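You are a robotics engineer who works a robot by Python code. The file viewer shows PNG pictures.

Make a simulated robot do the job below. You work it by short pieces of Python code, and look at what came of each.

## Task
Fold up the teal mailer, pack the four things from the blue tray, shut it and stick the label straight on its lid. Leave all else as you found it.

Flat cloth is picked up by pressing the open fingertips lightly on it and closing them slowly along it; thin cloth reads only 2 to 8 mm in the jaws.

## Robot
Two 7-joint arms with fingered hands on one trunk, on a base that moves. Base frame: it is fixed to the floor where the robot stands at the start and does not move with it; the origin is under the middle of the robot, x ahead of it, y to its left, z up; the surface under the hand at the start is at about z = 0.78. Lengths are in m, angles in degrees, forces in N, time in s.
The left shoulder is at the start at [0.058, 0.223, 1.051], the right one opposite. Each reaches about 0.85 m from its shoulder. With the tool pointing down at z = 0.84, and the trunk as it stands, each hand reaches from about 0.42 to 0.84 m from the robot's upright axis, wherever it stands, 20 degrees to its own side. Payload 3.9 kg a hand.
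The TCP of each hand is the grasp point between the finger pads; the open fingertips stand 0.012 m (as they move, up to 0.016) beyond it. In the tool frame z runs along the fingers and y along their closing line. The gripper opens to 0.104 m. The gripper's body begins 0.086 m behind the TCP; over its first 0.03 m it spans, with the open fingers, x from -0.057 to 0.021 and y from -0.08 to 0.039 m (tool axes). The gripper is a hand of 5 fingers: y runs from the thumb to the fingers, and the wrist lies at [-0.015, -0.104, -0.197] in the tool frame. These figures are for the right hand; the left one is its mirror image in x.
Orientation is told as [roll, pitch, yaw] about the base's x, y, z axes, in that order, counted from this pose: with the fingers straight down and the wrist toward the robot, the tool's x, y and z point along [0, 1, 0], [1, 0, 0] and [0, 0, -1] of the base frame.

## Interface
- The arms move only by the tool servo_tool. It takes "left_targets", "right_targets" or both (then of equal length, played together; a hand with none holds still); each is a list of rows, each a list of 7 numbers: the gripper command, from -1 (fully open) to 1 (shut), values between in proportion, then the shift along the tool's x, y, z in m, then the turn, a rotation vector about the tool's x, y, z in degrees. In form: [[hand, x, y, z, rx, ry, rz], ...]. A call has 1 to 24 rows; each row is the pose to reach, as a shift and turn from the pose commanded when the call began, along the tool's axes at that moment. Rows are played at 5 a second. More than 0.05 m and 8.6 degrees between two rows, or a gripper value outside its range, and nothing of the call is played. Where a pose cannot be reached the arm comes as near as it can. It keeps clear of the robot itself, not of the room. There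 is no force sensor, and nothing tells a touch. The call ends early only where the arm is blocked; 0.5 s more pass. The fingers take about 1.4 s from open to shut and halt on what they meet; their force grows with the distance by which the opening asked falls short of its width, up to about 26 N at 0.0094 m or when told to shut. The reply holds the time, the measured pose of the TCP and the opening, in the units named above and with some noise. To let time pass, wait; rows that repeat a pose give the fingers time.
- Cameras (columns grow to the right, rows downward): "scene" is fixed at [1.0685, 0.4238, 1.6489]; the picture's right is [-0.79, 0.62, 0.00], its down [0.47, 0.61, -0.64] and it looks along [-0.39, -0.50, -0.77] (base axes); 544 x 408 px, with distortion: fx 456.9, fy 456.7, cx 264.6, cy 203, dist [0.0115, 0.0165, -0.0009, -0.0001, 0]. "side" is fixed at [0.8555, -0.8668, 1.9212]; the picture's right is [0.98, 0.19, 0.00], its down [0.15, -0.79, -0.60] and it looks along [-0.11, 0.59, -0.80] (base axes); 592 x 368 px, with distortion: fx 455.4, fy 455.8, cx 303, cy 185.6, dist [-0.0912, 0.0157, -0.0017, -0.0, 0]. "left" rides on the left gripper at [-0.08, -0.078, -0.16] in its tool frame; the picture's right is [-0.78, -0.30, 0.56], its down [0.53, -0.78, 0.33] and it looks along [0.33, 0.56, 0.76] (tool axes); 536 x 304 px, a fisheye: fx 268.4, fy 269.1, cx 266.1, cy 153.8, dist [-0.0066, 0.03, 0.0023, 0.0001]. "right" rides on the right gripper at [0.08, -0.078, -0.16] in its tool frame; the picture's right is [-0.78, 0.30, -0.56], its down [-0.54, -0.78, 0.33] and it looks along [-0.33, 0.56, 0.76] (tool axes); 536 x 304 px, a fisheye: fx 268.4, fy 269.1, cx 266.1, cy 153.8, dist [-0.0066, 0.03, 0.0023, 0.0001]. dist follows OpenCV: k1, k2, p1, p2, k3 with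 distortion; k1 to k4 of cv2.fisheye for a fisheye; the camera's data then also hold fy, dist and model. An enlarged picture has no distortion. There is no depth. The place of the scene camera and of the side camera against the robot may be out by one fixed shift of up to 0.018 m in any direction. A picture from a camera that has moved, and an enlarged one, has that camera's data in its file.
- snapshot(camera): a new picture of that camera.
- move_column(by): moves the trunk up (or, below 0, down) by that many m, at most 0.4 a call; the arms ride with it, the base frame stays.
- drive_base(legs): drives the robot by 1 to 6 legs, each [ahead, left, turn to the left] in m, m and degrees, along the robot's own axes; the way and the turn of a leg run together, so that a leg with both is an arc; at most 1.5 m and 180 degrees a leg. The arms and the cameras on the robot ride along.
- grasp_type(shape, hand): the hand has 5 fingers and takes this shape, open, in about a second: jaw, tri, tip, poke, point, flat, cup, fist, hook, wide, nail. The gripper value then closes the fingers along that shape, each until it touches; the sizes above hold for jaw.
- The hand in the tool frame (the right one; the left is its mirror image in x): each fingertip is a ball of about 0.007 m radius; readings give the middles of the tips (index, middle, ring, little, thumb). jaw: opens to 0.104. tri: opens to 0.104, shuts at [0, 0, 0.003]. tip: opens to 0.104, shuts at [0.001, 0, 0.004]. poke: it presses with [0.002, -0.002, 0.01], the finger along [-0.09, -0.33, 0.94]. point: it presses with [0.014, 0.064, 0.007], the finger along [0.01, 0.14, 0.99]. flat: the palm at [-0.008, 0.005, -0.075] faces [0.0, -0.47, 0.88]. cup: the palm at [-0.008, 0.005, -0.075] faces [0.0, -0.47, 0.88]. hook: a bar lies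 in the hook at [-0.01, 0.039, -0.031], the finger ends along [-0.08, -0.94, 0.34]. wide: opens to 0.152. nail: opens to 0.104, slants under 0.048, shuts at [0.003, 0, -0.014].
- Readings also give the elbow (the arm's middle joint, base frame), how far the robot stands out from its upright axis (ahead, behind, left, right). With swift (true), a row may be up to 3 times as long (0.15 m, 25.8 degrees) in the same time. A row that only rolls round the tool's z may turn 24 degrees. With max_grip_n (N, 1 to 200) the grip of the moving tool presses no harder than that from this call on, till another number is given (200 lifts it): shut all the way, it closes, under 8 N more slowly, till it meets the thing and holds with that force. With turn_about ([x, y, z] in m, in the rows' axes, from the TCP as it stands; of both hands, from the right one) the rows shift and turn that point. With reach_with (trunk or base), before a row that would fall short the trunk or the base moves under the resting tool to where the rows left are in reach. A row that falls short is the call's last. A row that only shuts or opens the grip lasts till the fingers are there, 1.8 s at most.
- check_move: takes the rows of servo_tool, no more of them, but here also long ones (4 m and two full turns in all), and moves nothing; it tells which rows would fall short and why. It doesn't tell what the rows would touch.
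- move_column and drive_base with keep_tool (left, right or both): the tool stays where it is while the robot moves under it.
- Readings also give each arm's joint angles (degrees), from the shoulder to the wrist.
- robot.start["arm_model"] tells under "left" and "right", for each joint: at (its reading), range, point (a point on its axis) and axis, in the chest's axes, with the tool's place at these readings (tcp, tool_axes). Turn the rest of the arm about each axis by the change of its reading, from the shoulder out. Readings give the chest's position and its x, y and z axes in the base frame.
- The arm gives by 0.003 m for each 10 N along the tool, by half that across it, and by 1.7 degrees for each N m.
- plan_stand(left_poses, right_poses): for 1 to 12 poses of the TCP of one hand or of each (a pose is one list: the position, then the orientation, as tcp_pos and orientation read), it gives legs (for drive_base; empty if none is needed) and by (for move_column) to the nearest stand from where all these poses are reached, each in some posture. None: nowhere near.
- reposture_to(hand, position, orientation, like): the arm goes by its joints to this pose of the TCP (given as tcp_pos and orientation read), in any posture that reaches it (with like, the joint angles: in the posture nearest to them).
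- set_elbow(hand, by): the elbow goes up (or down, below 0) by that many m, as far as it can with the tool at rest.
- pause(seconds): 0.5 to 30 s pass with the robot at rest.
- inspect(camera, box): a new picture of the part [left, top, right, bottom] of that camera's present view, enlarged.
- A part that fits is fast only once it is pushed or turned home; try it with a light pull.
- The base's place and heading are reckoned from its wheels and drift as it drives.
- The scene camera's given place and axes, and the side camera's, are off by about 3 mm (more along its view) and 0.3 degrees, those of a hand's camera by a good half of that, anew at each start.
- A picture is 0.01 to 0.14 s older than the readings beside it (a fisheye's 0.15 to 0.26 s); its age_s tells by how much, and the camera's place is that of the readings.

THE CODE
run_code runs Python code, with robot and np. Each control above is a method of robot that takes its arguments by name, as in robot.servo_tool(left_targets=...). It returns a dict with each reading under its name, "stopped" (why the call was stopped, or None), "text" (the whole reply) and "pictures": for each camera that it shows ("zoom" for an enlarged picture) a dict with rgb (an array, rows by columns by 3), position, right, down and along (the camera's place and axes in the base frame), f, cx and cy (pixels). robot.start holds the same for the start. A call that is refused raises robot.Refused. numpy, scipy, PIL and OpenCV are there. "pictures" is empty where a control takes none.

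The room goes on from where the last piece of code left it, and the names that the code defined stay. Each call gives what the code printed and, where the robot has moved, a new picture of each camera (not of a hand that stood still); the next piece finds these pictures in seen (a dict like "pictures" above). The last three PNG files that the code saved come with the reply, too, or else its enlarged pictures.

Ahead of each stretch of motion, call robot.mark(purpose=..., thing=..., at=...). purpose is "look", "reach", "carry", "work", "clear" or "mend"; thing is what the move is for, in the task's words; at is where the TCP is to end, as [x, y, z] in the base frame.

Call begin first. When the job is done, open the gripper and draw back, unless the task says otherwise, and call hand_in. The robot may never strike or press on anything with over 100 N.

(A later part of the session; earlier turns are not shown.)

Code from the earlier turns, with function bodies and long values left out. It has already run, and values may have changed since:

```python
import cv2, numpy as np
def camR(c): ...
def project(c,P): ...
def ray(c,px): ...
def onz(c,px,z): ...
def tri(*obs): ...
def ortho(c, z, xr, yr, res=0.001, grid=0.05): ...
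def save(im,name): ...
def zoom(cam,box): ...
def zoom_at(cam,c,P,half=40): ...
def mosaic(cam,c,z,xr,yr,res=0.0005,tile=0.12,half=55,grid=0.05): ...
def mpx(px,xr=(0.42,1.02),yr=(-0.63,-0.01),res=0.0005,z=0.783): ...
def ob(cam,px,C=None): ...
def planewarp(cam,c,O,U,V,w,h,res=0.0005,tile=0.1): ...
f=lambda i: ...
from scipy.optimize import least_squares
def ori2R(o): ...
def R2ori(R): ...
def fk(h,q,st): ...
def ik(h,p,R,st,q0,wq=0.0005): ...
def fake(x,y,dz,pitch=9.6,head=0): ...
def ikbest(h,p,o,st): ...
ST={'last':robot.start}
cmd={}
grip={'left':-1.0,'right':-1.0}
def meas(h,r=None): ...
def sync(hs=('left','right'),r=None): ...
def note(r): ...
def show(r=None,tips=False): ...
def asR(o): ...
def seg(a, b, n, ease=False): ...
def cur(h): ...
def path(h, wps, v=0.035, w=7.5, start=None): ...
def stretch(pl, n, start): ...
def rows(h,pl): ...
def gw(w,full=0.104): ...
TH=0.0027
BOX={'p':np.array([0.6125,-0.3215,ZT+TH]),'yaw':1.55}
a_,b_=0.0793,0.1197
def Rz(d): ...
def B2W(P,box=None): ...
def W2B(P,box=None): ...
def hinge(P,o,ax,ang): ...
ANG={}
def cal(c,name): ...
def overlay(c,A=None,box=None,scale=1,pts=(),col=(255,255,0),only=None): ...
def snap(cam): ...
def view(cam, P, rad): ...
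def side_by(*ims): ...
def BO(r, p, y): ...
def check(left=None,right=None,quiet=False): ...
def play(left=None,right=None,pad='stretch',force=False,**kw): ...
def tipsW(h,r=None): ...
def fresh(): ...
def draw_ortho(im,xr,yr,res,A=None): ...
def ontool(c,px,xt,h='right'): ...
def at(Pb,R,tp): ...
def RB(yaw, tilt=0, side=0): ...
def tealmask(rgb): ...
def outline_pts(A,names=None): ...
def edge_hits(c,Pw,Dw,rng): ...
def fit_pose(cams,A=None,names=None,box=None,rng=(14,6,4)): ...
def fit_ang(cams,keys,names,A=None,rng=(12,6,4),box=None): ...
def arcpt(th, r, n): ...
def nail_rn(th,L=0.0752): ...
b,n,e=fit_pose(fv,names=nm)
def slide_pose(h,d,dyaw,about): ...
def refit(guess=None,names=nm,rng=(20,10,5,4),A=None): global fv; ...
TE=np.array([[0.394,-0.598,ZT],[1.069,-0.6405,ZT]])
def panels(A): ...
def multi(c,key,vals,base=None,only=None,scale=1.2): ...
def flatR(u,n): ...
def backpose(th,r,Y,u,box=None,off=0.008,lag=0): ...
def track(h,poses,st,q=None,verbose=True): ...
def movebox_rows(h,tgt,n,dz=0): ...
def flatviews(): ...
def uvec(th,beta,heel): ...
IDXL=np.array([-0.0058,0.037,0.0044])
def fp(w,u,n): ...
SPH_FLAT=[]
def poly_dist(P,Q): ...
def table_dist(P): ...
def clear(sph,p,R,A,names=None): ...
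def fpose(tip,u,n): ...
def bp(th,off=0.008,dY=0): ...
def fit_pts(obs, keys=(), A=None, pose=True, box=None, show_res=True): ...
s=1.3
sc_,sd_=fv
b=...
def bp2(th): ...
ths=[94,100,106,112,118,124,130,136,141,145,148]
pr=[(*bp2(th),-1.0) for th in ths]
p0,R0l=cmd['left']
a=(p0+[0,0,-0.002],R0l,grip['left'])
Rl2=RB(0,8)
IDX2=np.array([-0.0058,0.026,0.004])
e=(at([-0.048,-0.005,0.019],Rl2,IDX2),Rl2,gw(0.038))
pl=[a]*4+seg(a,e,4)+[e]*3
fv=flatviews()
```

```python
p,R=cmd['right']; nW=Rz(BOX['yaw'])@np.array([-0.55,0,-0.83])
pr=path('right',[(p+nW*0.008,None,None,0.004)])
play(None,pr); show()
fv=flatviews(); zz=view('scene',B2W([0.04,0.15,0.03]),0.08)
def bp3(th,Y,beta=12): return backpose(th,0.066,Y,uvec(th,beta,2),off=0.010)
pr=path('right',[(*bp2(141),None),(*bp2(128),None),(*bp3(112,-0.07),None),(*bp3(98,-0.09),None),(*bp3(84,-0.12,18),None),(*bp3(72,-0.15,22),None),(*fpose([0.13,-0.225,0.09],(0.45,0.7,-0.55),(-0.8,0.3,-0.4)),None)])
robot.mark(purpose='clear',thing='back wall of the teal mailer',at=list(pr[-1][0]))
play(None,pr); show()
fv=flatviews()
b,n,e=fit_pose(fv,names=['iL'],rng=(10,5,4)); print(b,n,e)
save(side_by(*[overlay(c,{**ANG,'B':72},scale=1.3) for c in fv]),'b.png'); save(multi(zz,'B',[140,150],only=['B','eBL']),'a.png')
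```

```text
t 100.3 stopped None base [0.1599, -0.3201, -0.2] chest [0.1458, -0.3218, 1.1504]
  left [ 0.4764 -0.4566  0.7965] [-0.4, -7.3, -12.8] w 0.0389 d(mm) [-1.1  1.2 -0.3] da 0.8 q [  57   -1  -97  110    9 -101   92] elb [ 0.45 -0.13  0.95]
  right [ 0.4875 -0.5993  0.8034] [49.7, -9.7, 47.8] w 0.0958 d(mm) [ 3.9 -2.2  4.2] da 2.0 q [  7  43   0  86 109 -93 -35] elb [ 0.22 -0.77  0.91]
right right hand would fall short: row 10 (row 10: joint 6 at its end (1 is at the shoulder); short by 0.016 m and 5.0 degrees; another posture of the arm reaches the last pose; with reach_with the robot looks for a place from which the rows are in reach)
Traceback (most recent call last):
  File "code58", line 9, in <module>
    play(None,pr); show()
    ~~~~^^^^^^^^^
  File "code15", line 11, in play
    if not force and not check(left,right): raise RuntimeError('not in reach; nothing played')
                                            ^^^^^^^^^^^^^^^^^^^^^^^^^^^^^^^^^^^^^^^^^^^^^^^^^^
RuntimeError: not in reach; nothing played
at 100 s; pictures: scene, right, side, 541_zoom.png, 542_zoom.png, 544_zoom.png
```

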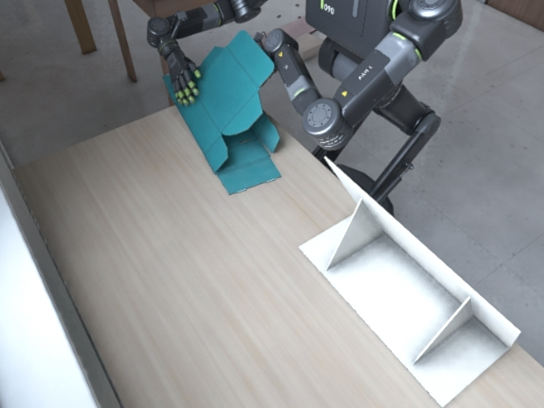

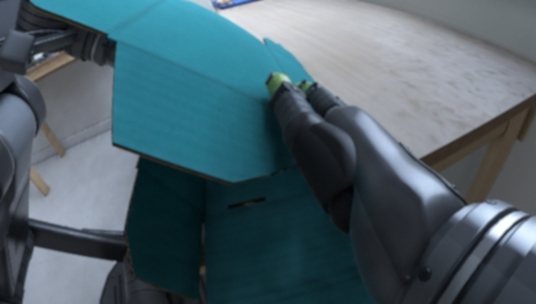

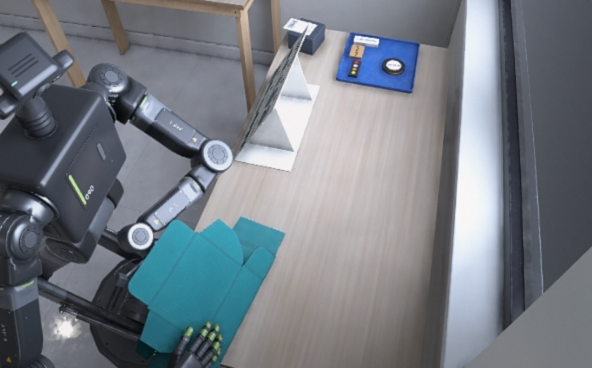

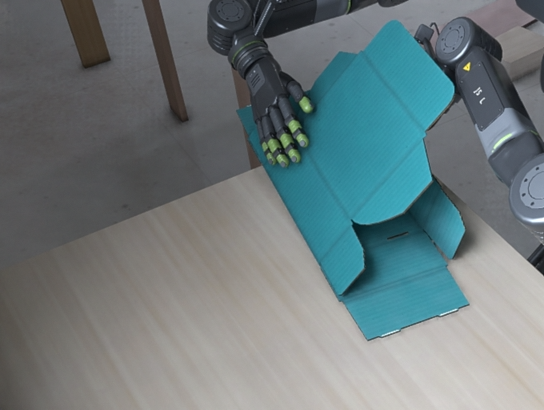

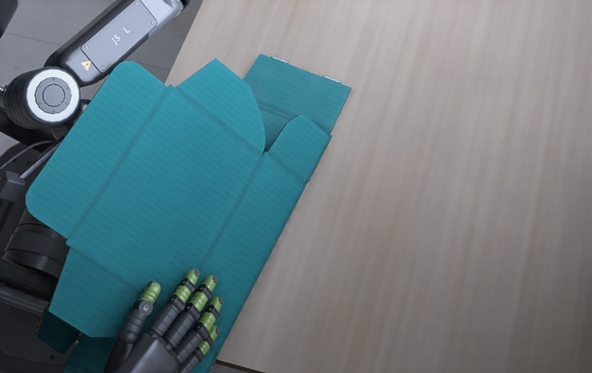

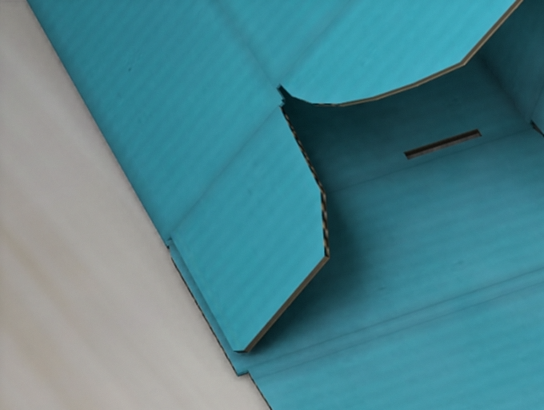

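```python
def bp3(th,Y,heel): return backpose(th,0.064,Y,uvec(th,14,heel),off=0.010,lag=-5)
pr=path('right',[(*bp2(141),None),(*bp2(128),None),(*bp3(112,-0.075,6),None),(*bp3(98,-0.10,12),None),(*bp3(86,-0.135,18),None),(*bp3(78,-0.175,24),None),(*fpose([0.105,-0.225,0.085],(0.55,0.7,-0.45),(-0.7,0.3,-0.5)),None)])
robot.mark(purpose='clear',thing='back wall of the teal mailer',at=list(pr[-1][0]))
play(None,pr); show()
fv=flatviews()
b,n,e=fit_pose(fv,names=['iL'],rng=(10,5,4)); print(b,n,e)
save(side_by(*[overlay(c,{**ANG,'B':72},scale=1.3) for c in fv]),'b.png'); save(multi(zz,'B',[140,150],only=['B','eBL']),'a.png')
```

```text
t 104.4 stopped None base [0.1599, -0.3201, -0.2] chest [0.1469, -0.3221, 1.1512]
  left [ 0.4767 -0.4568  0.7963] [-0.3, -7.9, -12.7] w 0.0385 d(mm) [-0.8  1.  -0.5] da 0.4 q [  57   -1  -97  110    8 -101   92] elb [ 0.45 -0.12  0.95]
  right [ 0.4985 -0.7294  0.8749] [46.7, 8.8, 16.6] w 0.0958 d(mm) [-1.1 -0.6 -0.1] da 0.4 q [-10  60  21  91 110 -82  -7] elb [ 0.17 -0.84  1.  ]
Traceback (most recent call last):
  File "code59", line 7, in <module>
    b,n,e=fit_pose(fv,names=['iL'],rng=(10,5,4)); print(b,n,e)
          ~~~~~~~~^^^^^^^^^^^^^^^^^^^^^^^^^^^^^^
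  File "code21", line 38, in fit_pose
    s=least_squares(f,x,loss='cauchy',f_scale=1.0,x_scale=[0.001,0.001,0.3]); x=s.x
  File "code21", line 37, in f
    return np.concatenate(res)
           ~~~~~~~~~~~~~~^^^^^
ValueError: need at least one array to concatenate
at 104 s; pictures: scene, right, side, 549_zoom.png, 550_zoom.png
```

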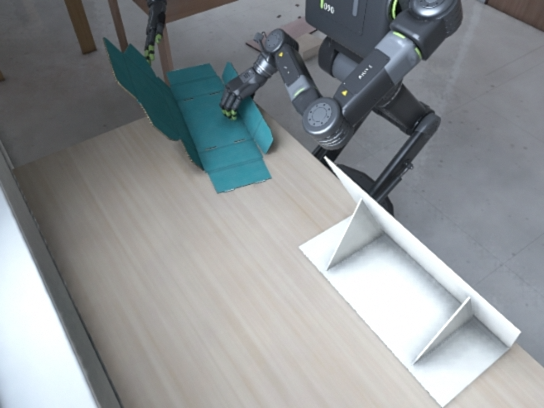

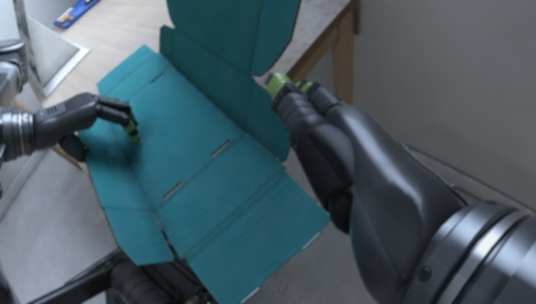

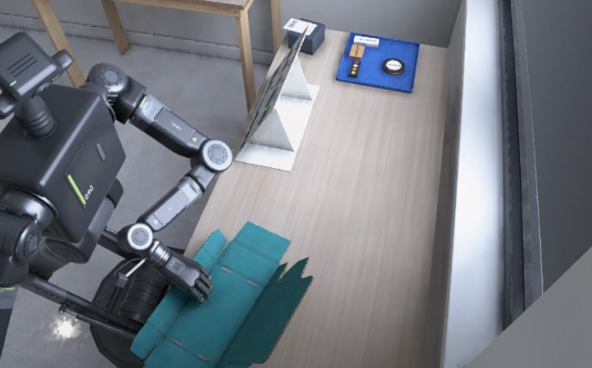

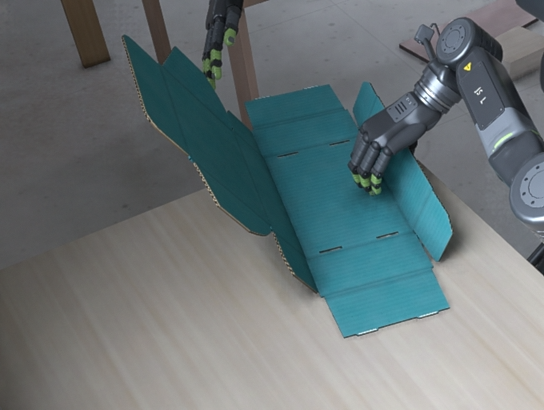

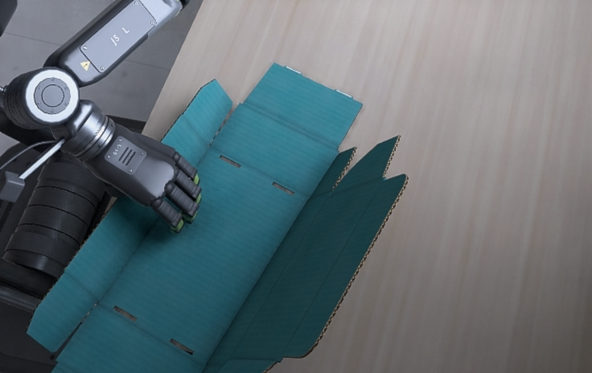

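```python
sc_,sd_=fv
b,A=fit_pts([(sc_,'iL',2,(345,337)),(sc_,'iL',1,(450,308)),(sd_,'iL',1,(275,63)),(sd_,'iL',2,(363,103)),(sc_,'iR',2,(245,101)),(sc_,'iR',1,(329,84)),
 (sd_,'wL',4,(399,135)),(sd_,'eBL',3,(356,148)),(sd_,'eFL',3,(215,79)),(sc_,'eFL',3,(453,231)),(sd_,'eFR',3,(27,332)),(sc_,'wR',4,(175,47))],keys=('B','lid','F'),A={**ANG,'B':70})
BOX.update(b); ANG.update(A)
print(W2B(tipsW('left'))); print(W2B(TE))
cr=snap('right')
save(side_by(*[overlay(c,scale=1.3) for c in fv]),'b.png'); save(overlay(cr,scale=2),'a.png')
```

```text
{'p': array([ 0.5459, -0.4836,  0.7802]), 'yaw': np.float64(-17.44668101265609)} {'B': np.float64(55.3), 'lid': np.float64(8.3), 'F': np.float64(65.0)} res [-2.1  0.2 -1.3 -0.1 -0.3 -0.1 -0.9  1.4  1.7 -0.4  2.3 -1.2 -4.7 -1.5 -0.2 -0.  -0.4 -0.4  0.3  2.4  1.6 -0.1 -4.7  3.1]
[[-0.0479  0.0015  0.0186]
 [-0.0493  0.0176  0.0192]
 [-0.0501  0.0347  0.0213]
 [-0.0508  0.049   0.0345]
 [-0.1005  0.0026  0.0122]]
[[-0.1107 -0.1546 -0.    ]
 [ 0.546   0.0072 -0.    ]]
at 104 s; pictures: b.png, a.png
```

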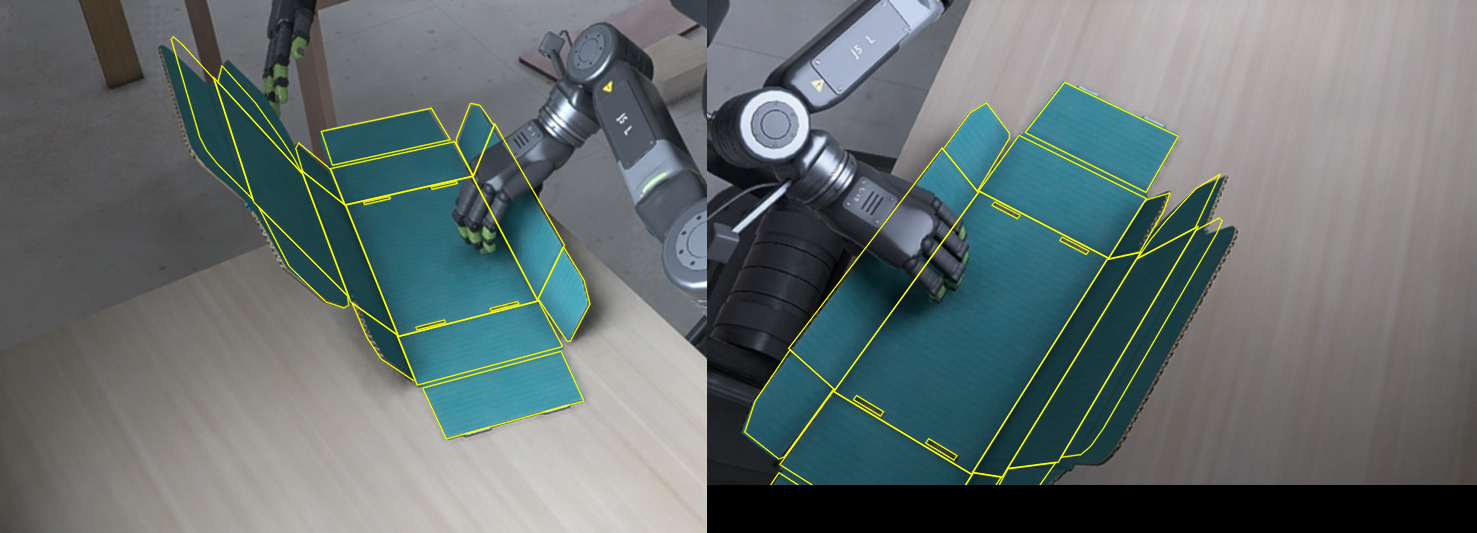

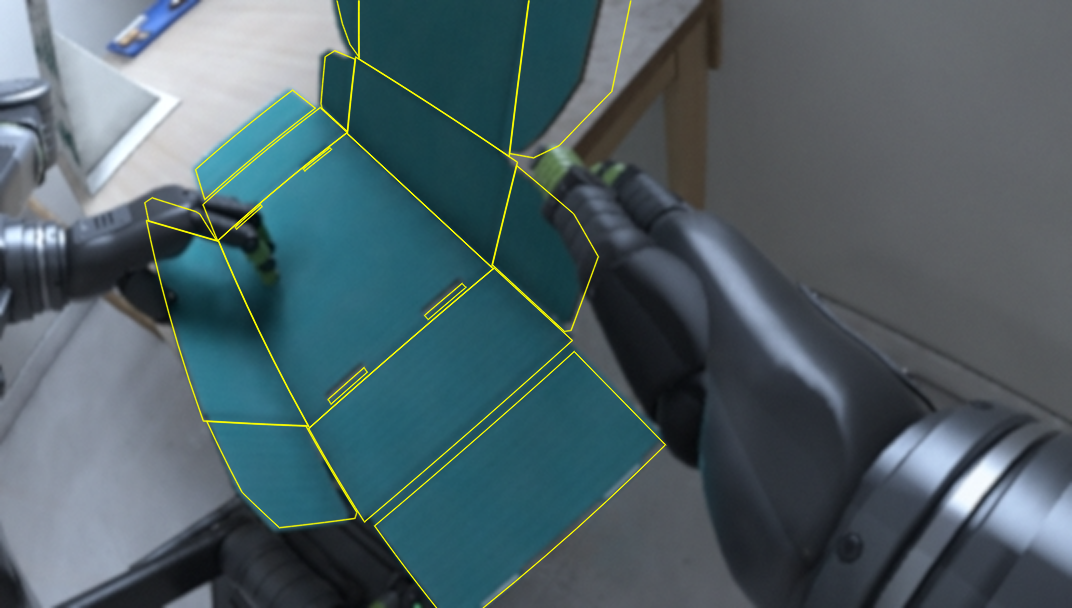

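```python
sync(['right'])
Rl=RB(-15,-8); IDX2=np.array([-0.0055,0.0255,0.0038])
pl=path('left',[(at([-0.05,0.005,0.03],RB(-3,3),IDX2),RB(-3,3),gw(0.055),0.01),(at([-0.03,0.045,0.03],Rl,IDXL),Rl,gw(0.062),0.02),(at([-0.03,0.045,0.0085],Rl,IDXL),Rl,None,0.008)])
Rp=RB(75,15); PT=np.array([0.014,0.064,0.0])
pr=path('right',[(at([0.135,-0.235,0.085],Rp,PT),Rp,None)])
robot.mark(purpose='reach',thing='right rear ear of the teal mailer',at=list(pr[-1][0]))
play(pl,pr)
r=note(robot.grasp_type(shape='point',hand='right')); show(tips=True); print(W2B(tipsW('left'))); print(W2B(tipsW('right')))
fv=flatviews(); tw=tipsW('right')
save(side_by(*[overlay(c,scale=1.3) for c in fv]),'b.png'); save(side_by(view('scene',tw[0]+[0,0,0.05],0.09)['rgb'],overlay(snap('right'),scale=1.5)),'a.png')
```

```text
t 107.5 stopped None base [0.1599, -0.32, -0.2] chest [0.1458, -0.3217, 1.1494]
  left [ 0.5043 -0.4084  0.7999] [-0.1, 7.3, -32.0] w 0.0619 d(mm) [ 0.8 -0.9  4.4] da 0.8 q [ 64  12 -89 112  34 -83  66] elb [ 0.47 -0.05  0.99]
    tips [[-0.0057, 0.0367, 0.0043], [0.0108, 0.0379, 0.0042], [0.0281, 0.0382, 0.0012], [0.0435, 0.0404, -0.0119], [0.0, -0.0395, 0.0031]]
  right [ 0.5827 -0.8075  0.8462] [-0.2, -15.2, 57.3] w 0.0 d(mm) [-0.2  0.5  0.3] da 0.4 q [ 15  56  10  72 102 -86 -76] elb [ 0.24 -0.82  0.97]
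    tips [[0.0142, 0.0674, -0.0022], [-0.0104, -0.0075, -0.0553], [-0.025, -0.0105, -0.0574], [-0.0381, -0.0097, -0.0608], [0.0178, 0.034, -0.027]]
[[-0.029   0.0448  0.0135]
 [-0.0237  0.0604  0.0134]
 [-0.0187  0.077   0.0163]
 [-0.0111  0.091   0.029 ]
 [-0.1006  0.0692  0.0243]]
[[ 0.1354 -0.232   0.0884]
 [ 0.1363 -0.3216  0.1201]
 [ 0.1495 -0.3288  0.1214]
 [ 0.1621 -0.3323  0.125 ]
 [ 0.1217 -0.2684  0.1036]]
at 108 s; pictures: scene, right, left, side, b.png, a.png
```

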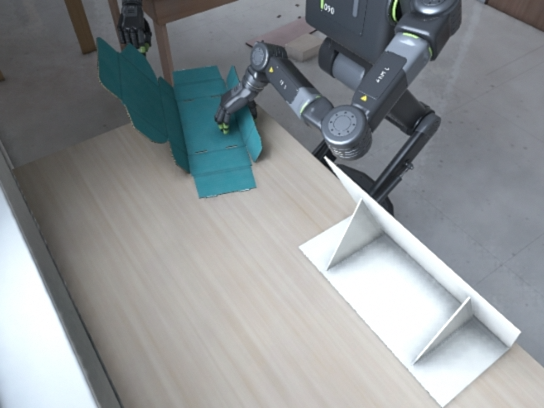

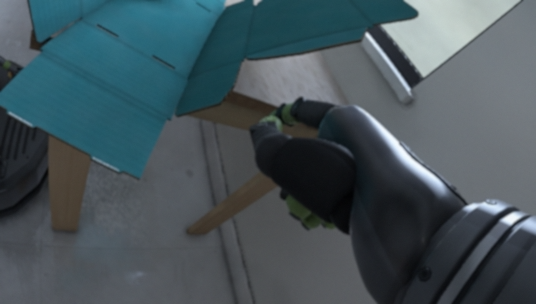

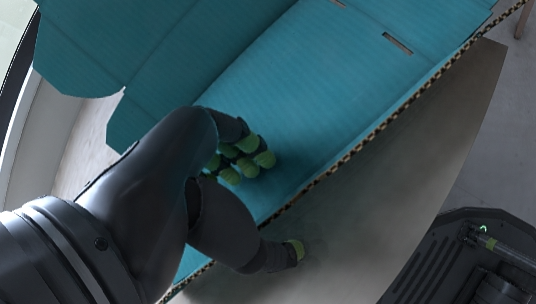

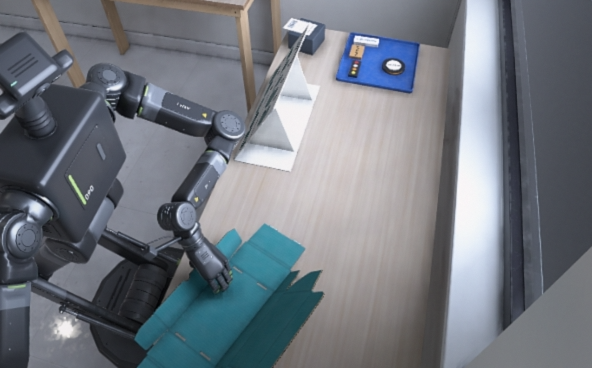

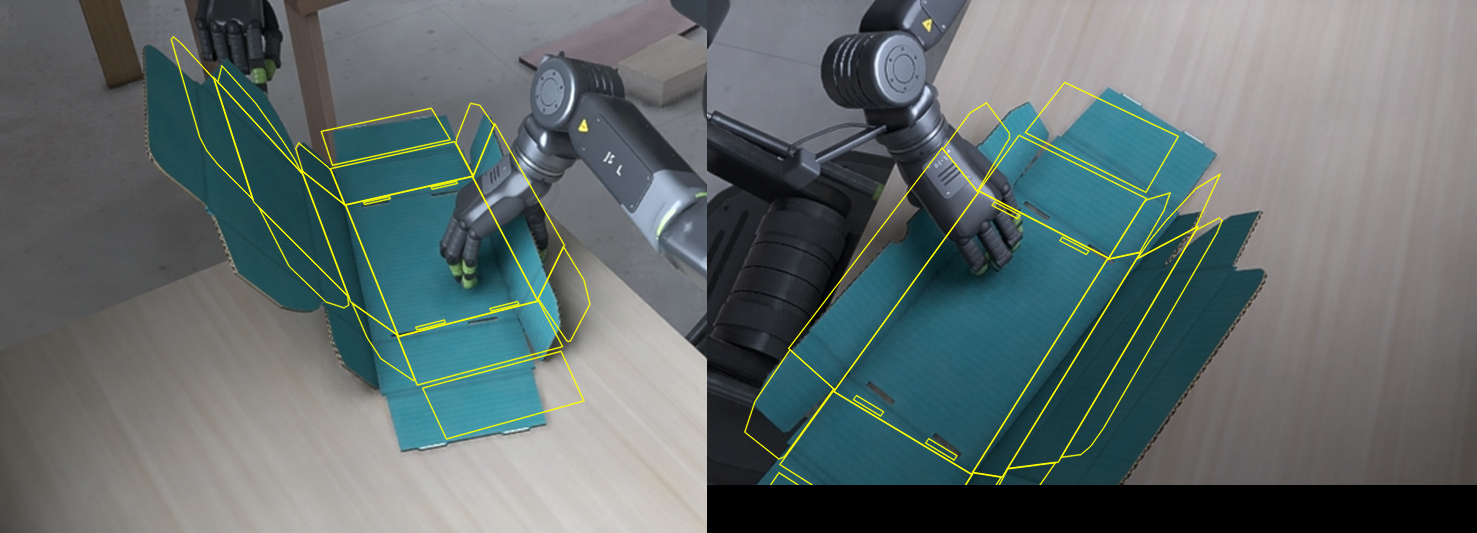

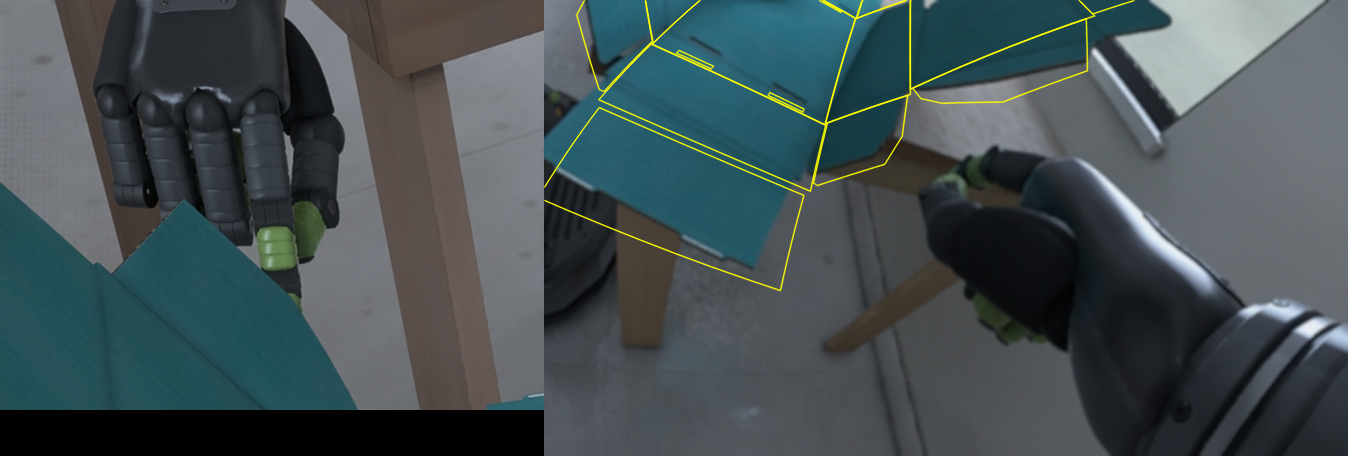

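```python
def masks(c):
    a=cv2.GaussianBlur(np.asarray(c['rgb']),(0,0),0.7).astype(float); t=tealmask(a); teal=np.clip((t-0.18)/0.2,0,1)
    wood=((a[...,0]-a[...,2])>4)&(a.mean(2)>75)
    blue=(a[...,2]-a[...,1])>0.35*a.mean(2)
    teal[blue]=0
    w=np.where((teal>0.3)|wood,1.0,0.22); return teal,w
def render(c,A,box,shape,sc=1.0,skip=()):
    im=np.zeros(shape,np.uint8)
    for k,P in panels(A).items():
        if k.startswith('slot') or k in skip: continue
        Q=np.vstack([np.linspace(P[i],P[(i+1)%len(P)],3,endpoint=False) for i in range(len(P))]) if c.get('model') else P
        uv=project(c,B2W(Q,box))
        if np.isfinite(uv).all() and np.abs(uv).max()<5e3: cv2.fillPoly(im,[(((uv+0.5)*sc-0.5)*16).round().astype(np.int32)],255,cv2.LINE_AA,4)
    return cv2.morphologyEx(im,cv2.MORPH_CLOSE,np.ones((5,5),np.uint8)).astype(np.float32)/255
def sfit(cams,keys=(),A=None,box=None,pose=True,sig=(8,4,1.5),prior=0.05):
    A=dict(ANG if A is None else A); box=dict(box or BOX); M=[masks(c) for c in cams]
    x0=np.r_[box['p'][:2]*1000,box['yaw']*3,[A.get(k,0.) for k in keys]]; x=x0.copy()
    def un(x): return {'p':np.array([x[0]/1000,x[1]/1000,box['p'][2]]),'yaw':float(x[2]/3)},{**A,**{k:float(v) for k,v in zip(keys,x[3:])}}
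    idx=list(range(0 if pose else 3,len(x)))
    for s in sig:
        def f(x):
            b,a=un(x); out=[]
            for c,(t,w) in zip(cams,M):
                d=(render(c,a,b,t.shape)-t)*w; st=max(1,int(s)); out.append(cv2.GaussianBlur(d.astype(np.float32),(0,0),s)[::st,::st].ravel()*st)
            return np.concatenate(out+[(x[3:]-x0[3:])*prior])
        for it in range(6):
            r=f(x); J=np.stack([(f(x+np.eye(len(x))[i]*1.0)-f(x-np.eye(len(x))[i]*1.0))/2 for i in idx],1)
            d=-np.linalg.solve(J.T@J+0.02*np.eye(len(idx)),J.T@r); best=(r@r,x)
            for m in (0.5,1,2,4):
                y=x.copy(); y[idx]+=np.clip(d*m,-25,25); e=f(y); 
                if e@e<best[0]: best=(e@e,y)
            done=np.abs(best[1]-x).max()<0.15; x=best[1]
            if done: break
    b,a=un(x); print('sfit',b['p'].round(4),round(b['yaw'],2),{k:round(a[k],1) for k in keys},'cost',round(best[0])); return b,a
import time; t0=time.time()
b,A=sfit(fv,keys=('F','B','lid','tuck','wR','eFL','eFR','eBL'),box={'p':BOX['p']+[0.015,0.008,0],'yaw':BOX['yaw']-5}); print(time.time()-t0)
BOX.update(b); ANG.update(A)
print(W2B(tipsW('left'))); print(W2B(tipsW('right'))); print(W2B(TE))
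save(side_by(*[overlay(c,scale=1.3) for c in fv]),'b.png'); save(overlay(snap('right'),scale=1.5),'a.png')
```

```text
sfit [ 0.563  -0.4794  0.7802] -24.02 {'F': 68.5, 'B': 54.5, 'lid': 3.8, 'tuck': -3.7, 'wR': 14.1, 'eFL': -7.2, 'eFR': -6.2, 'eBL': 1.7} cost 630
6.872039079666138
[[-0.0478  0.0303  0.0135]
 [-0.0443  0.0465  0.0134]
 [-0.0412  0.0636  0.0163]
 [-0.0353  0.0783  0.029 ]
 [-0.1217  0.0465  0.0243]]
[[ 0.1473 -0.2258  0.0884]
 [ 0.1584 -0.3147  0.1201]
 [ 0.1723 -0.3203  0.1214]
 [ 0.1852 -0.3224  0.125 ]
 [ 0.1378 -0.2635  0.1036]]
[[-0.1061 -0.1771 -0.    ]
 [ 0.5278  0.0588 -0.    ]]
at 108 s; pictures: b.png, a.png
```

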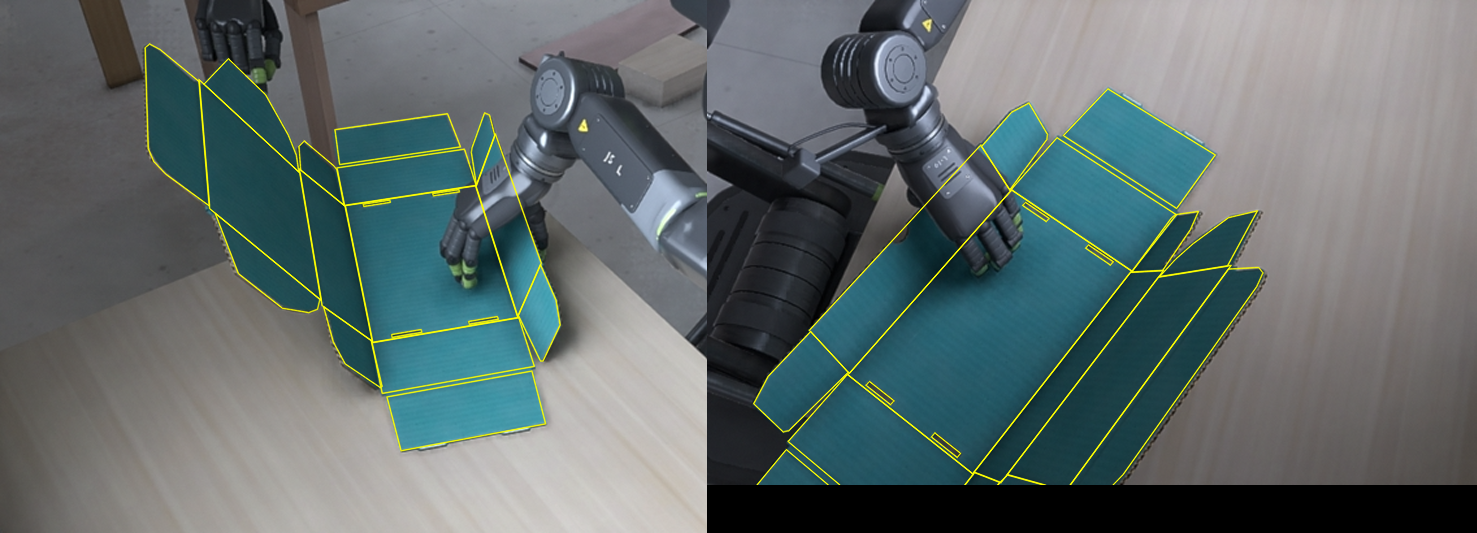

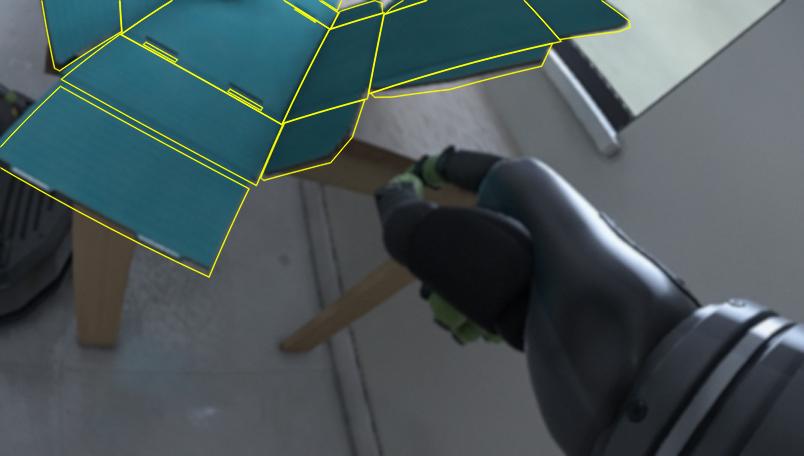

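```python
def chain(pts,r0,r1,n=3):
    out=[]; pts=[np.array(p,float) for p in pts]; m=len(pts)-1
    for i in range(m):
        for t in np.linspace(0,1,n,endpoint=False): out.append((pts[i]*(1-t)+pts[i+1]*t,r0+(r1-r0)*(i+t)/m))
    out.append((pts[-1],r1)); return out
MCP=[fp(w,0.02,-0.012) for w in (0.012,-0.006,-0.022,-0.038)]
BODY=[]
for u_,n_ in ((0.005,-0.016),(-0.025,-0.018),(-0.055,-0.022)):
    for w in (-0.03,-0.008,0.012): BODY.append((fp(w,u_,n_),0.019))
for t in (0,0.33,0.66,1): BODY.append((fp(-0.007,-0.075,-0.022)*(1-t)+np.array([-0.015,-0.104,-0.197])*t,0.034+0.012*t))
BODY.append((np.array([0.085,-0.085,-0.17]),0.025)); BODY.append((np.array([0.05,-0.09,-0.18]),0.012))
PT=np.array([0.0142,0.0674,-0.0022])
SPH_POINT=list(BODY)+chain([MCP[0],(0.009,0.058,-0.042),PT],0.0095,0.0078)
for i,(x,tip) in enumerate([(-0.011,(-0.0104,-0.0075,-0.0553)),(-0.028,(-0.025,-0.0105,-0.0574)),(-0.044,(-0.0381,-0.0097,-0.0608))]):
    zz_=(-0.026,-0.03,-0.042)[i]; SPH_POINT+=chain([MCP[i+1],(x,0.024,zz_),(x,-0.002,zz_-0.008),tip],0.0095,0.008)
SPH_POINT+=chain([(0.005,-0.035,-0.09),(0.014,-0.022,-0.05),(0.018,0.008,-0.03),(0.0178,0.034,-0.027)],0.017,0.008)
def mirror(S): return [(p*[-1,1,1],r) for p,r in S]
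def earpt(u,s,wall,phi,sa=0.055,h=0.052,off=0.009):
    # u=+1 rear, -1 front; s=+1 left, -1 right; a point outside the ear's outer face
    P=np.array([[u*(a_+h),s*(0.118+sa),-off+0.0007]])
    P=hinge(P,np.array([0,s*0.118,TH]),[s,0,0],phi); return hinge(P,np.array([u*a_,0,TH]),[0,-u,0],wall)[0]
def sweep(u,s,tab,S,tp,verbose=True,**kw):
    out=[]; key='e'+('B' if u>0 else 'F')+('L' if s>0 else 'R'); wk='B' if u>0 else 'F'
    for phi,wall,yaw,tilt,side in tab:
        R=RB(yaw,tilt,side); P=earpt(u,s,wall,phi,**kw); p=at(P,R,tp); out.append((p,R,None))
        if verbose:
            c=clear(S,p,R,{**ANG,wk:wall,key:phi}); print(phi,P.round(3),{k:v for k,v in c.items() if v<15})
    return out
tabBR=[(-8,54,70,12,0),(15,60,70,10,0),(40,63,65,5,0),(65,62,58,0,0),(90,58,50,-5,0),(115,54,42,-10,0),(140,52,35,-12,0),(165,52,30,-12,0)]
wBR=sweep(1,-1,tabBR,SPH_POINT,PT)
tabFR=[(-15,68,20,-15,0),(15,72,28,-15,0),(40,74,36,-15,0),(65,73,45,-15,0),(90,70,55,-18,0),(115,68,65,-20,0),(140,66,75,-22,0),(165,64,85,-22,0)]
wFR=sweep(-1,-1,tabFR,SPH_POINT,PT)
print('left cam',W2B(cmd['left'][0]+cmd['left'][1]@[-0.085,-0.085,-0.17]))
for w in (wBR,wFR): print([W2B(p+R@[0.085,-0.085,-0.17]).round(2).tolist() for p,R,g in w[::2]+[w[-1]]])
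track('right',[(p,R) for p,R,g in wBR[::2]+wBR[-1:]+wFR[::2]+wFR[-1:]],ST['last']);
```

```text
-8 [ 0.125 -0.171  0.034] {'eBR': -5}
15 [ 0.102 -0.174  0.05 ] {'eBR': -2}
40 [ 0.079 -0.167  0.061] {'eBR': 1}
65 [ 0.064 -0.151  0.07 ] {'eBR': 3}
90 [ 0.06  -0.129  0.076] {'eBR': 3}
115 [ 0.066 -0.105  0.077] {'eBR': 3}
140 [ 0.077 -0.083  0.071] {'eBR': 3}
165 [ 0.092 -0.068  0.059] {'eBR': 3}
-15 [-0.122 -0.168  0.042] {'eFR': -3}
15 [-0.092 -0.174  0.053] {'eFR': -2}
40 [-0.068 -0.167  0.06 ] {'eFR': 0}
65 [-0.051 -0.151  0.066] {'eFR': 1}
90 [-0.045 -0.129  0.07 ] {'eFR': 3}
115 [-0.048 -0.105  0.071] {'eFR': 3}
140 [-0.06  -0.083  0.068] {'eFR': 3}
165 [-0.08  -0.068  0.06 ] {'eFR': 3}
left cam [-0.1559 -0.0337  0.1982]
[[-0.0, -0.32, 0.17], [-0.06, -0.29, 0.22], [-0.08, -0.19, 0.26], [-0.06, -0.09, 0.27], [-0.04, -0.06, 0.25]]
[[-0.24, -0.14, 0.24], [-0.19, -0.17, 0.26], [-0.16, -0.16, 0.28], [-0.15, -0.14, 0.28], [-0.16, -0.14, 0.27]]
  e 0.000 0.0 [ -0.  49.  15.  91.  90. -71. -60.] elb [ 0.19 -0.79  0.94] wr [ 0.48 -0.86  0.97]
  e 0.000 0.0 [-11.  50.  23. 110.  81. -74. -40.] elb [ 0.15 -0.8   0.94] wr [ 0.44 -0.81  1.02]
  e 0.000 0.0 [ -4.  50.  15. 126.  61. -84.  -5.] elb [ 0.17 -0.8   0.94] wr [ 0.44 -0.72  1.06]
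  e 0.000 0.0 [  16.   42.   -4.  126.   45. -101.   17.] elb [ 0.25 -0.76  0.91] wr [ 0.48 -0.64  1.07]
  e 0.000 0.0 [  18.   38.   -8.  124.   39. -101.   21.] elb [ 0.27 -0.74  0.9 ] wr [ 0.5  -0.62  1.06]
  e 0.020 25.9 [  94.  103. -122.  141.   77.  -56.   38.] elb [ 0.12 -0.86  1.14] wr [ 0.35 -0.69  1.03]
  e 0.009 11.3 [ 121.  108. -134.  141.   74.  -67.   24.] elb [ 0.11 -0.86  1.1 ] wr [ 0.36 -0.69  1.07]
  e 0.000 0.1 [ 122.   93. -134.  141.   71.  -64.   20.] elb [ 0.19 -0.87  1.13] wr [ 0.4  -0.66  1.09]
  e 0.000 0.0 [ 119.   75. -132.  136.   80.  -59.   10.] elb [ 0.28 -0.85  1.18] wr [ 0.44 -0.62  1.09]
  e 0.000 0.0 [ 117.   70. -132.  136.   80.  -56.    3.] elb [ 0.3  -0.85  1.19] wr [ 0.45 -0.6   1.08]
at 108 s; pictures: none, as the robot has not moved
```

```python
tabFR=[(-15,68,70,12,0),(15,72,72,10,0),(40,74,75,6,0),(65,73,78,2,0),(90,70,80,-3,0),(115,68,82,-8,0),(140,66,85,-12,0),(168,64,88,-14,0)]
wFR=sweep(-1,-1,tabFR,SPH_POINT,PT)
track('right',[(p,R) for p,R,g in wFR[::2]+wFR[-1:]],ST['last'],[0,50,15,110,80,-74,-40]);
tabBR=[(-14,54,70,12,0),(15,60,70,10,0),(40,63,65,5,0),(65,62,58,0,0),(90,58,52,-5,0),(115,54,46,-9,0),(140,52,42,-11,0),(168,50,40,-11,0)]
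wBR=sweep(1,-1,tabBR,SPH_POINT,PT,verbose=False)
R=RB(72,13); pre=(at([0.145,-0.205,0.045],R,PT),R,None)
pr=path('right',[pre]+wBR,v=0.03)
for p,R,g in pr[:4]: print({k:v for k,v in clear(SPH_POINT,p,R,ANG).items() if v<15})
robot.mark(purpose='work',thing='right rear ear of the teal mailer',at=list(pr[-1][0]))
play(None,pr); show(tips=True); print(W2B(tipsW('right'))[0])
fv=flatviews(); A={**ANG,'B':50,'eBR':160}
save(side_by(overlay(view('scene',B2W([0.06,-0.08,0.05]),0.12),A,scale=1.3),overlay(view('right',B2W([0.07,-0.09,0.05]),0.09),A,scale=1.2)),'a.png')
```

```text
-15 [-0.122 -0.168  0.042] {'eFR': -3}
15 [-0.092 -0.174  0.053] {'eFR': 1}
40 [-0.068 -0.167  0.06 ] {'eFR': 3}
65 [-0.051 -0.151  0.066] {'eFR': 3}
90 [-0.045 -0.129  0.07 ] {'eFR': 3}
115 [-0.048 -0.105  0.071] {'eFR': 3}
140 [-0.06  -0.083  0.068] {'eFR': 3}
168 [-0.082 -0.066  0.059] {'F': 14, 'eFR': 3}
  e 0.000 0.0 [-43.  20.  45. 134.  86. -77. -61.] elb [-0.03 -0.66  0.93] wr [ 0.26 -0.75  0.97]
  e 0.000 0.0 [-32.  36.  41. 130.  85. -81. -50.] elb [ 0.05 -0.74  0.93] wr [ 0.34 -0.77  1.01]
  e 0.000 0.0 [-17.  49.  25. 130.  79. -85. -36.] elb [ 0.13 -0.8   0.95] wr [ 0.4  -0.73  1.05]
  e 0.000 0.0 [  4.  50.   3. 133.  71. -95. -24.] elb [ 0.2  -0.79  0.94] wr [ 0.44 -0.66  1.07]
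  e 0.000 0.0 [  7.  48.  -4. 135.  68. -98. -21.] elb [ 0.22 -0.79  0.93] wr [ 0.43 -0.63  1.07]
{}
{}
{}
{'eBR': 2}
t 111.9 stopped None base [0.1599, -0.3201, -0.2] chest [0.1473, -0.3207, 1.1512]
  left [ 0.505  -0.4079  0.799 ] [0.0, 7.1, -32.1] w 0.0626 d(mm) [ 1.5 -0.4  3.5] da 1.0 q [ 64  12 -89 111  34 -83  66] elb [ 0.47 -0.05  0.99]
    tips [[-0.0056, 0.0392, 0.0046], [0.0108, 0.0379, 0.0042], [0.0281, 0.0382, 0.0012], [0.0435, 0.0404, -0.0119], [0.0, -0.0395, 0.0031]]
  right [ 0.5671 -0.6098  0.8461] [0.1, 10.7, 15.9] w 0.0 d(mm) [3.9 1.3 1.1] da 0.3 q [ 22  52 -18 120  52 -86  19] elb [ 0.27 -0.8   0.96]
    tips [[0.0133, 0.063, 0.0005], [-0.009, -0.0068, -0.0565], [-0.0244, -0.0091, -0.063], [-0.0369, -0.0098, -0.0679], [0.0179, 0.0303, -0.0268]]
[ 0.0957 -0.0676  0.0564]
at 112 s; pictures: scene, right, side, a.png
```

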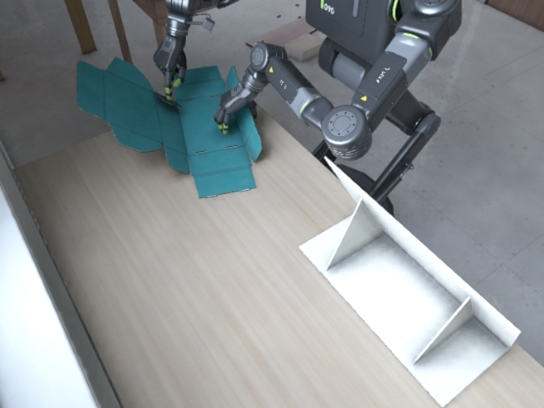

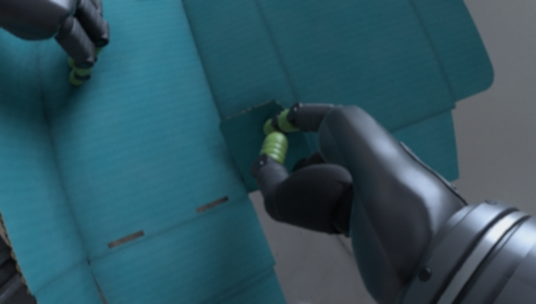

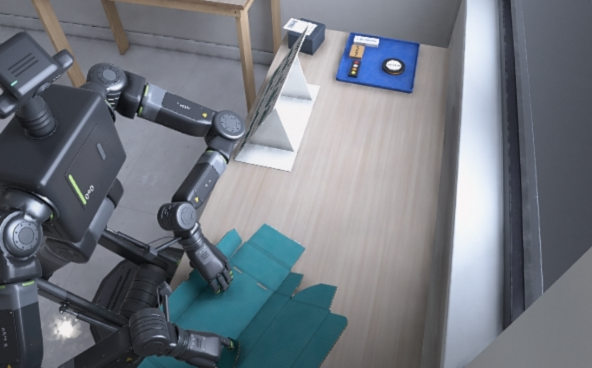

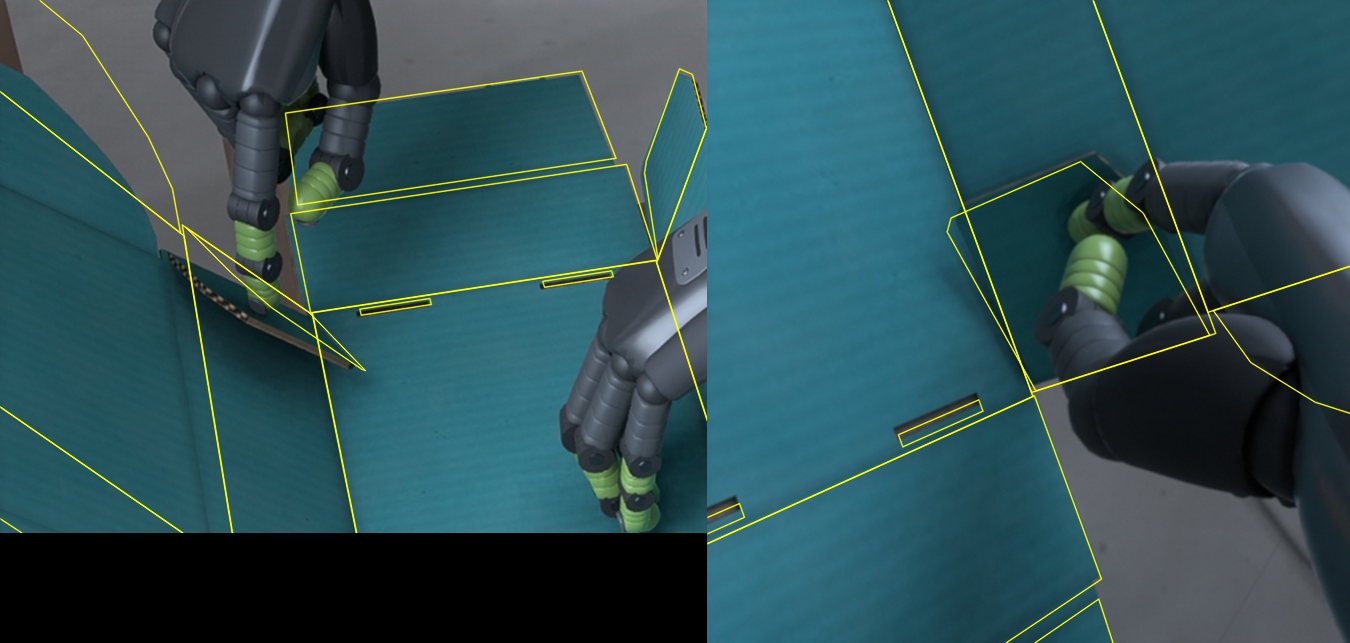

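```python
def W(P,yaw,tilt,tp,side=0,g=None,v=None):
    R=RB(yaw,tilt,side); o=(at(P,R,tp),R,g); return o if v is None else o+(v,)
wp=[W([0.066,-0.08,0.08],45,-8,PT),W([0.03,-0.12,0.115],55,-2,PT),W([-0.11,-0.19,0.11],68,10,PT),W([-0.14,-0.182,0.065],70,12,PT)]
pr=path('right',wp+wFR,v=0.035)
for p,R,g in pr[:11]: print({k:v for k,v in clear(SPH_POINT,p,R,{**ANG,'eBR':80}).items() if v<12},end=' ')
robot.mark(purpose='work',thing='right front ear of the teal mailer',at=list(pr[-1][0]))
play(None,pr); show(tips=True); print(W2B(tipsW('right'))[0])
fv=flatviews(); A={**ANG,'F':60,'eFR':160,'eBR':75}
save(side_by(overlay(view('scene',B2W([0.0,-0.08,0.05]),0.14),A,scale=1.3),overlay(view('side',B2W([0.0,-0.05,0.05]),0.14),A,scale=1.2)),'a.png')
```

```text
{'eBR': 5} {'eBR': 10} {} {} {} {} {} {} {} {} {} t 116.6 stopped None base [0.1599, -0.3201, -0.2] chest [0.1469, -0.3211, 1.1508]
  left [ 0.5038 -0.4077  0.7997] [-0.1, 7.2, -32.3] w 0.0622 d(mm) [ 0.3 -0.2  4.2] da 0.8 q [ 64  12 -89 111  34 -83  66] elb [ 0.47 -0.05  0.99]
    tips [[-0.0061, 0.0379, 0.004], [0.0108, 0.0379, 0.0042], [0.0281, 0.0382, 0.0012], [0.0435, 0.0404, -0.0119], [0.0, -0.0395, 0.0031]]
  right [ 0.447  -0.5721  0.8508] [-0.1, 14.1, 63.8] w 0.0 d(mm) [ 2.3  0.1 -0. ] da 0.2 q [  9  57 -10 136  70 -89 -17] elb [ 0.22 -0.81  0.97]
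    tips [[0.014, 0.0641, -0.001], [-0.009, -0.0068, -0.0565], [-0.0244, -0.0091, -0.063], [-0.0369, -0.0098, -0.0679], [0.0179, 0.0303, -0.0268]]
[-0.0798 -0.069   0.0586]
at 117 s; pictures: scene, right, side, a.png
```

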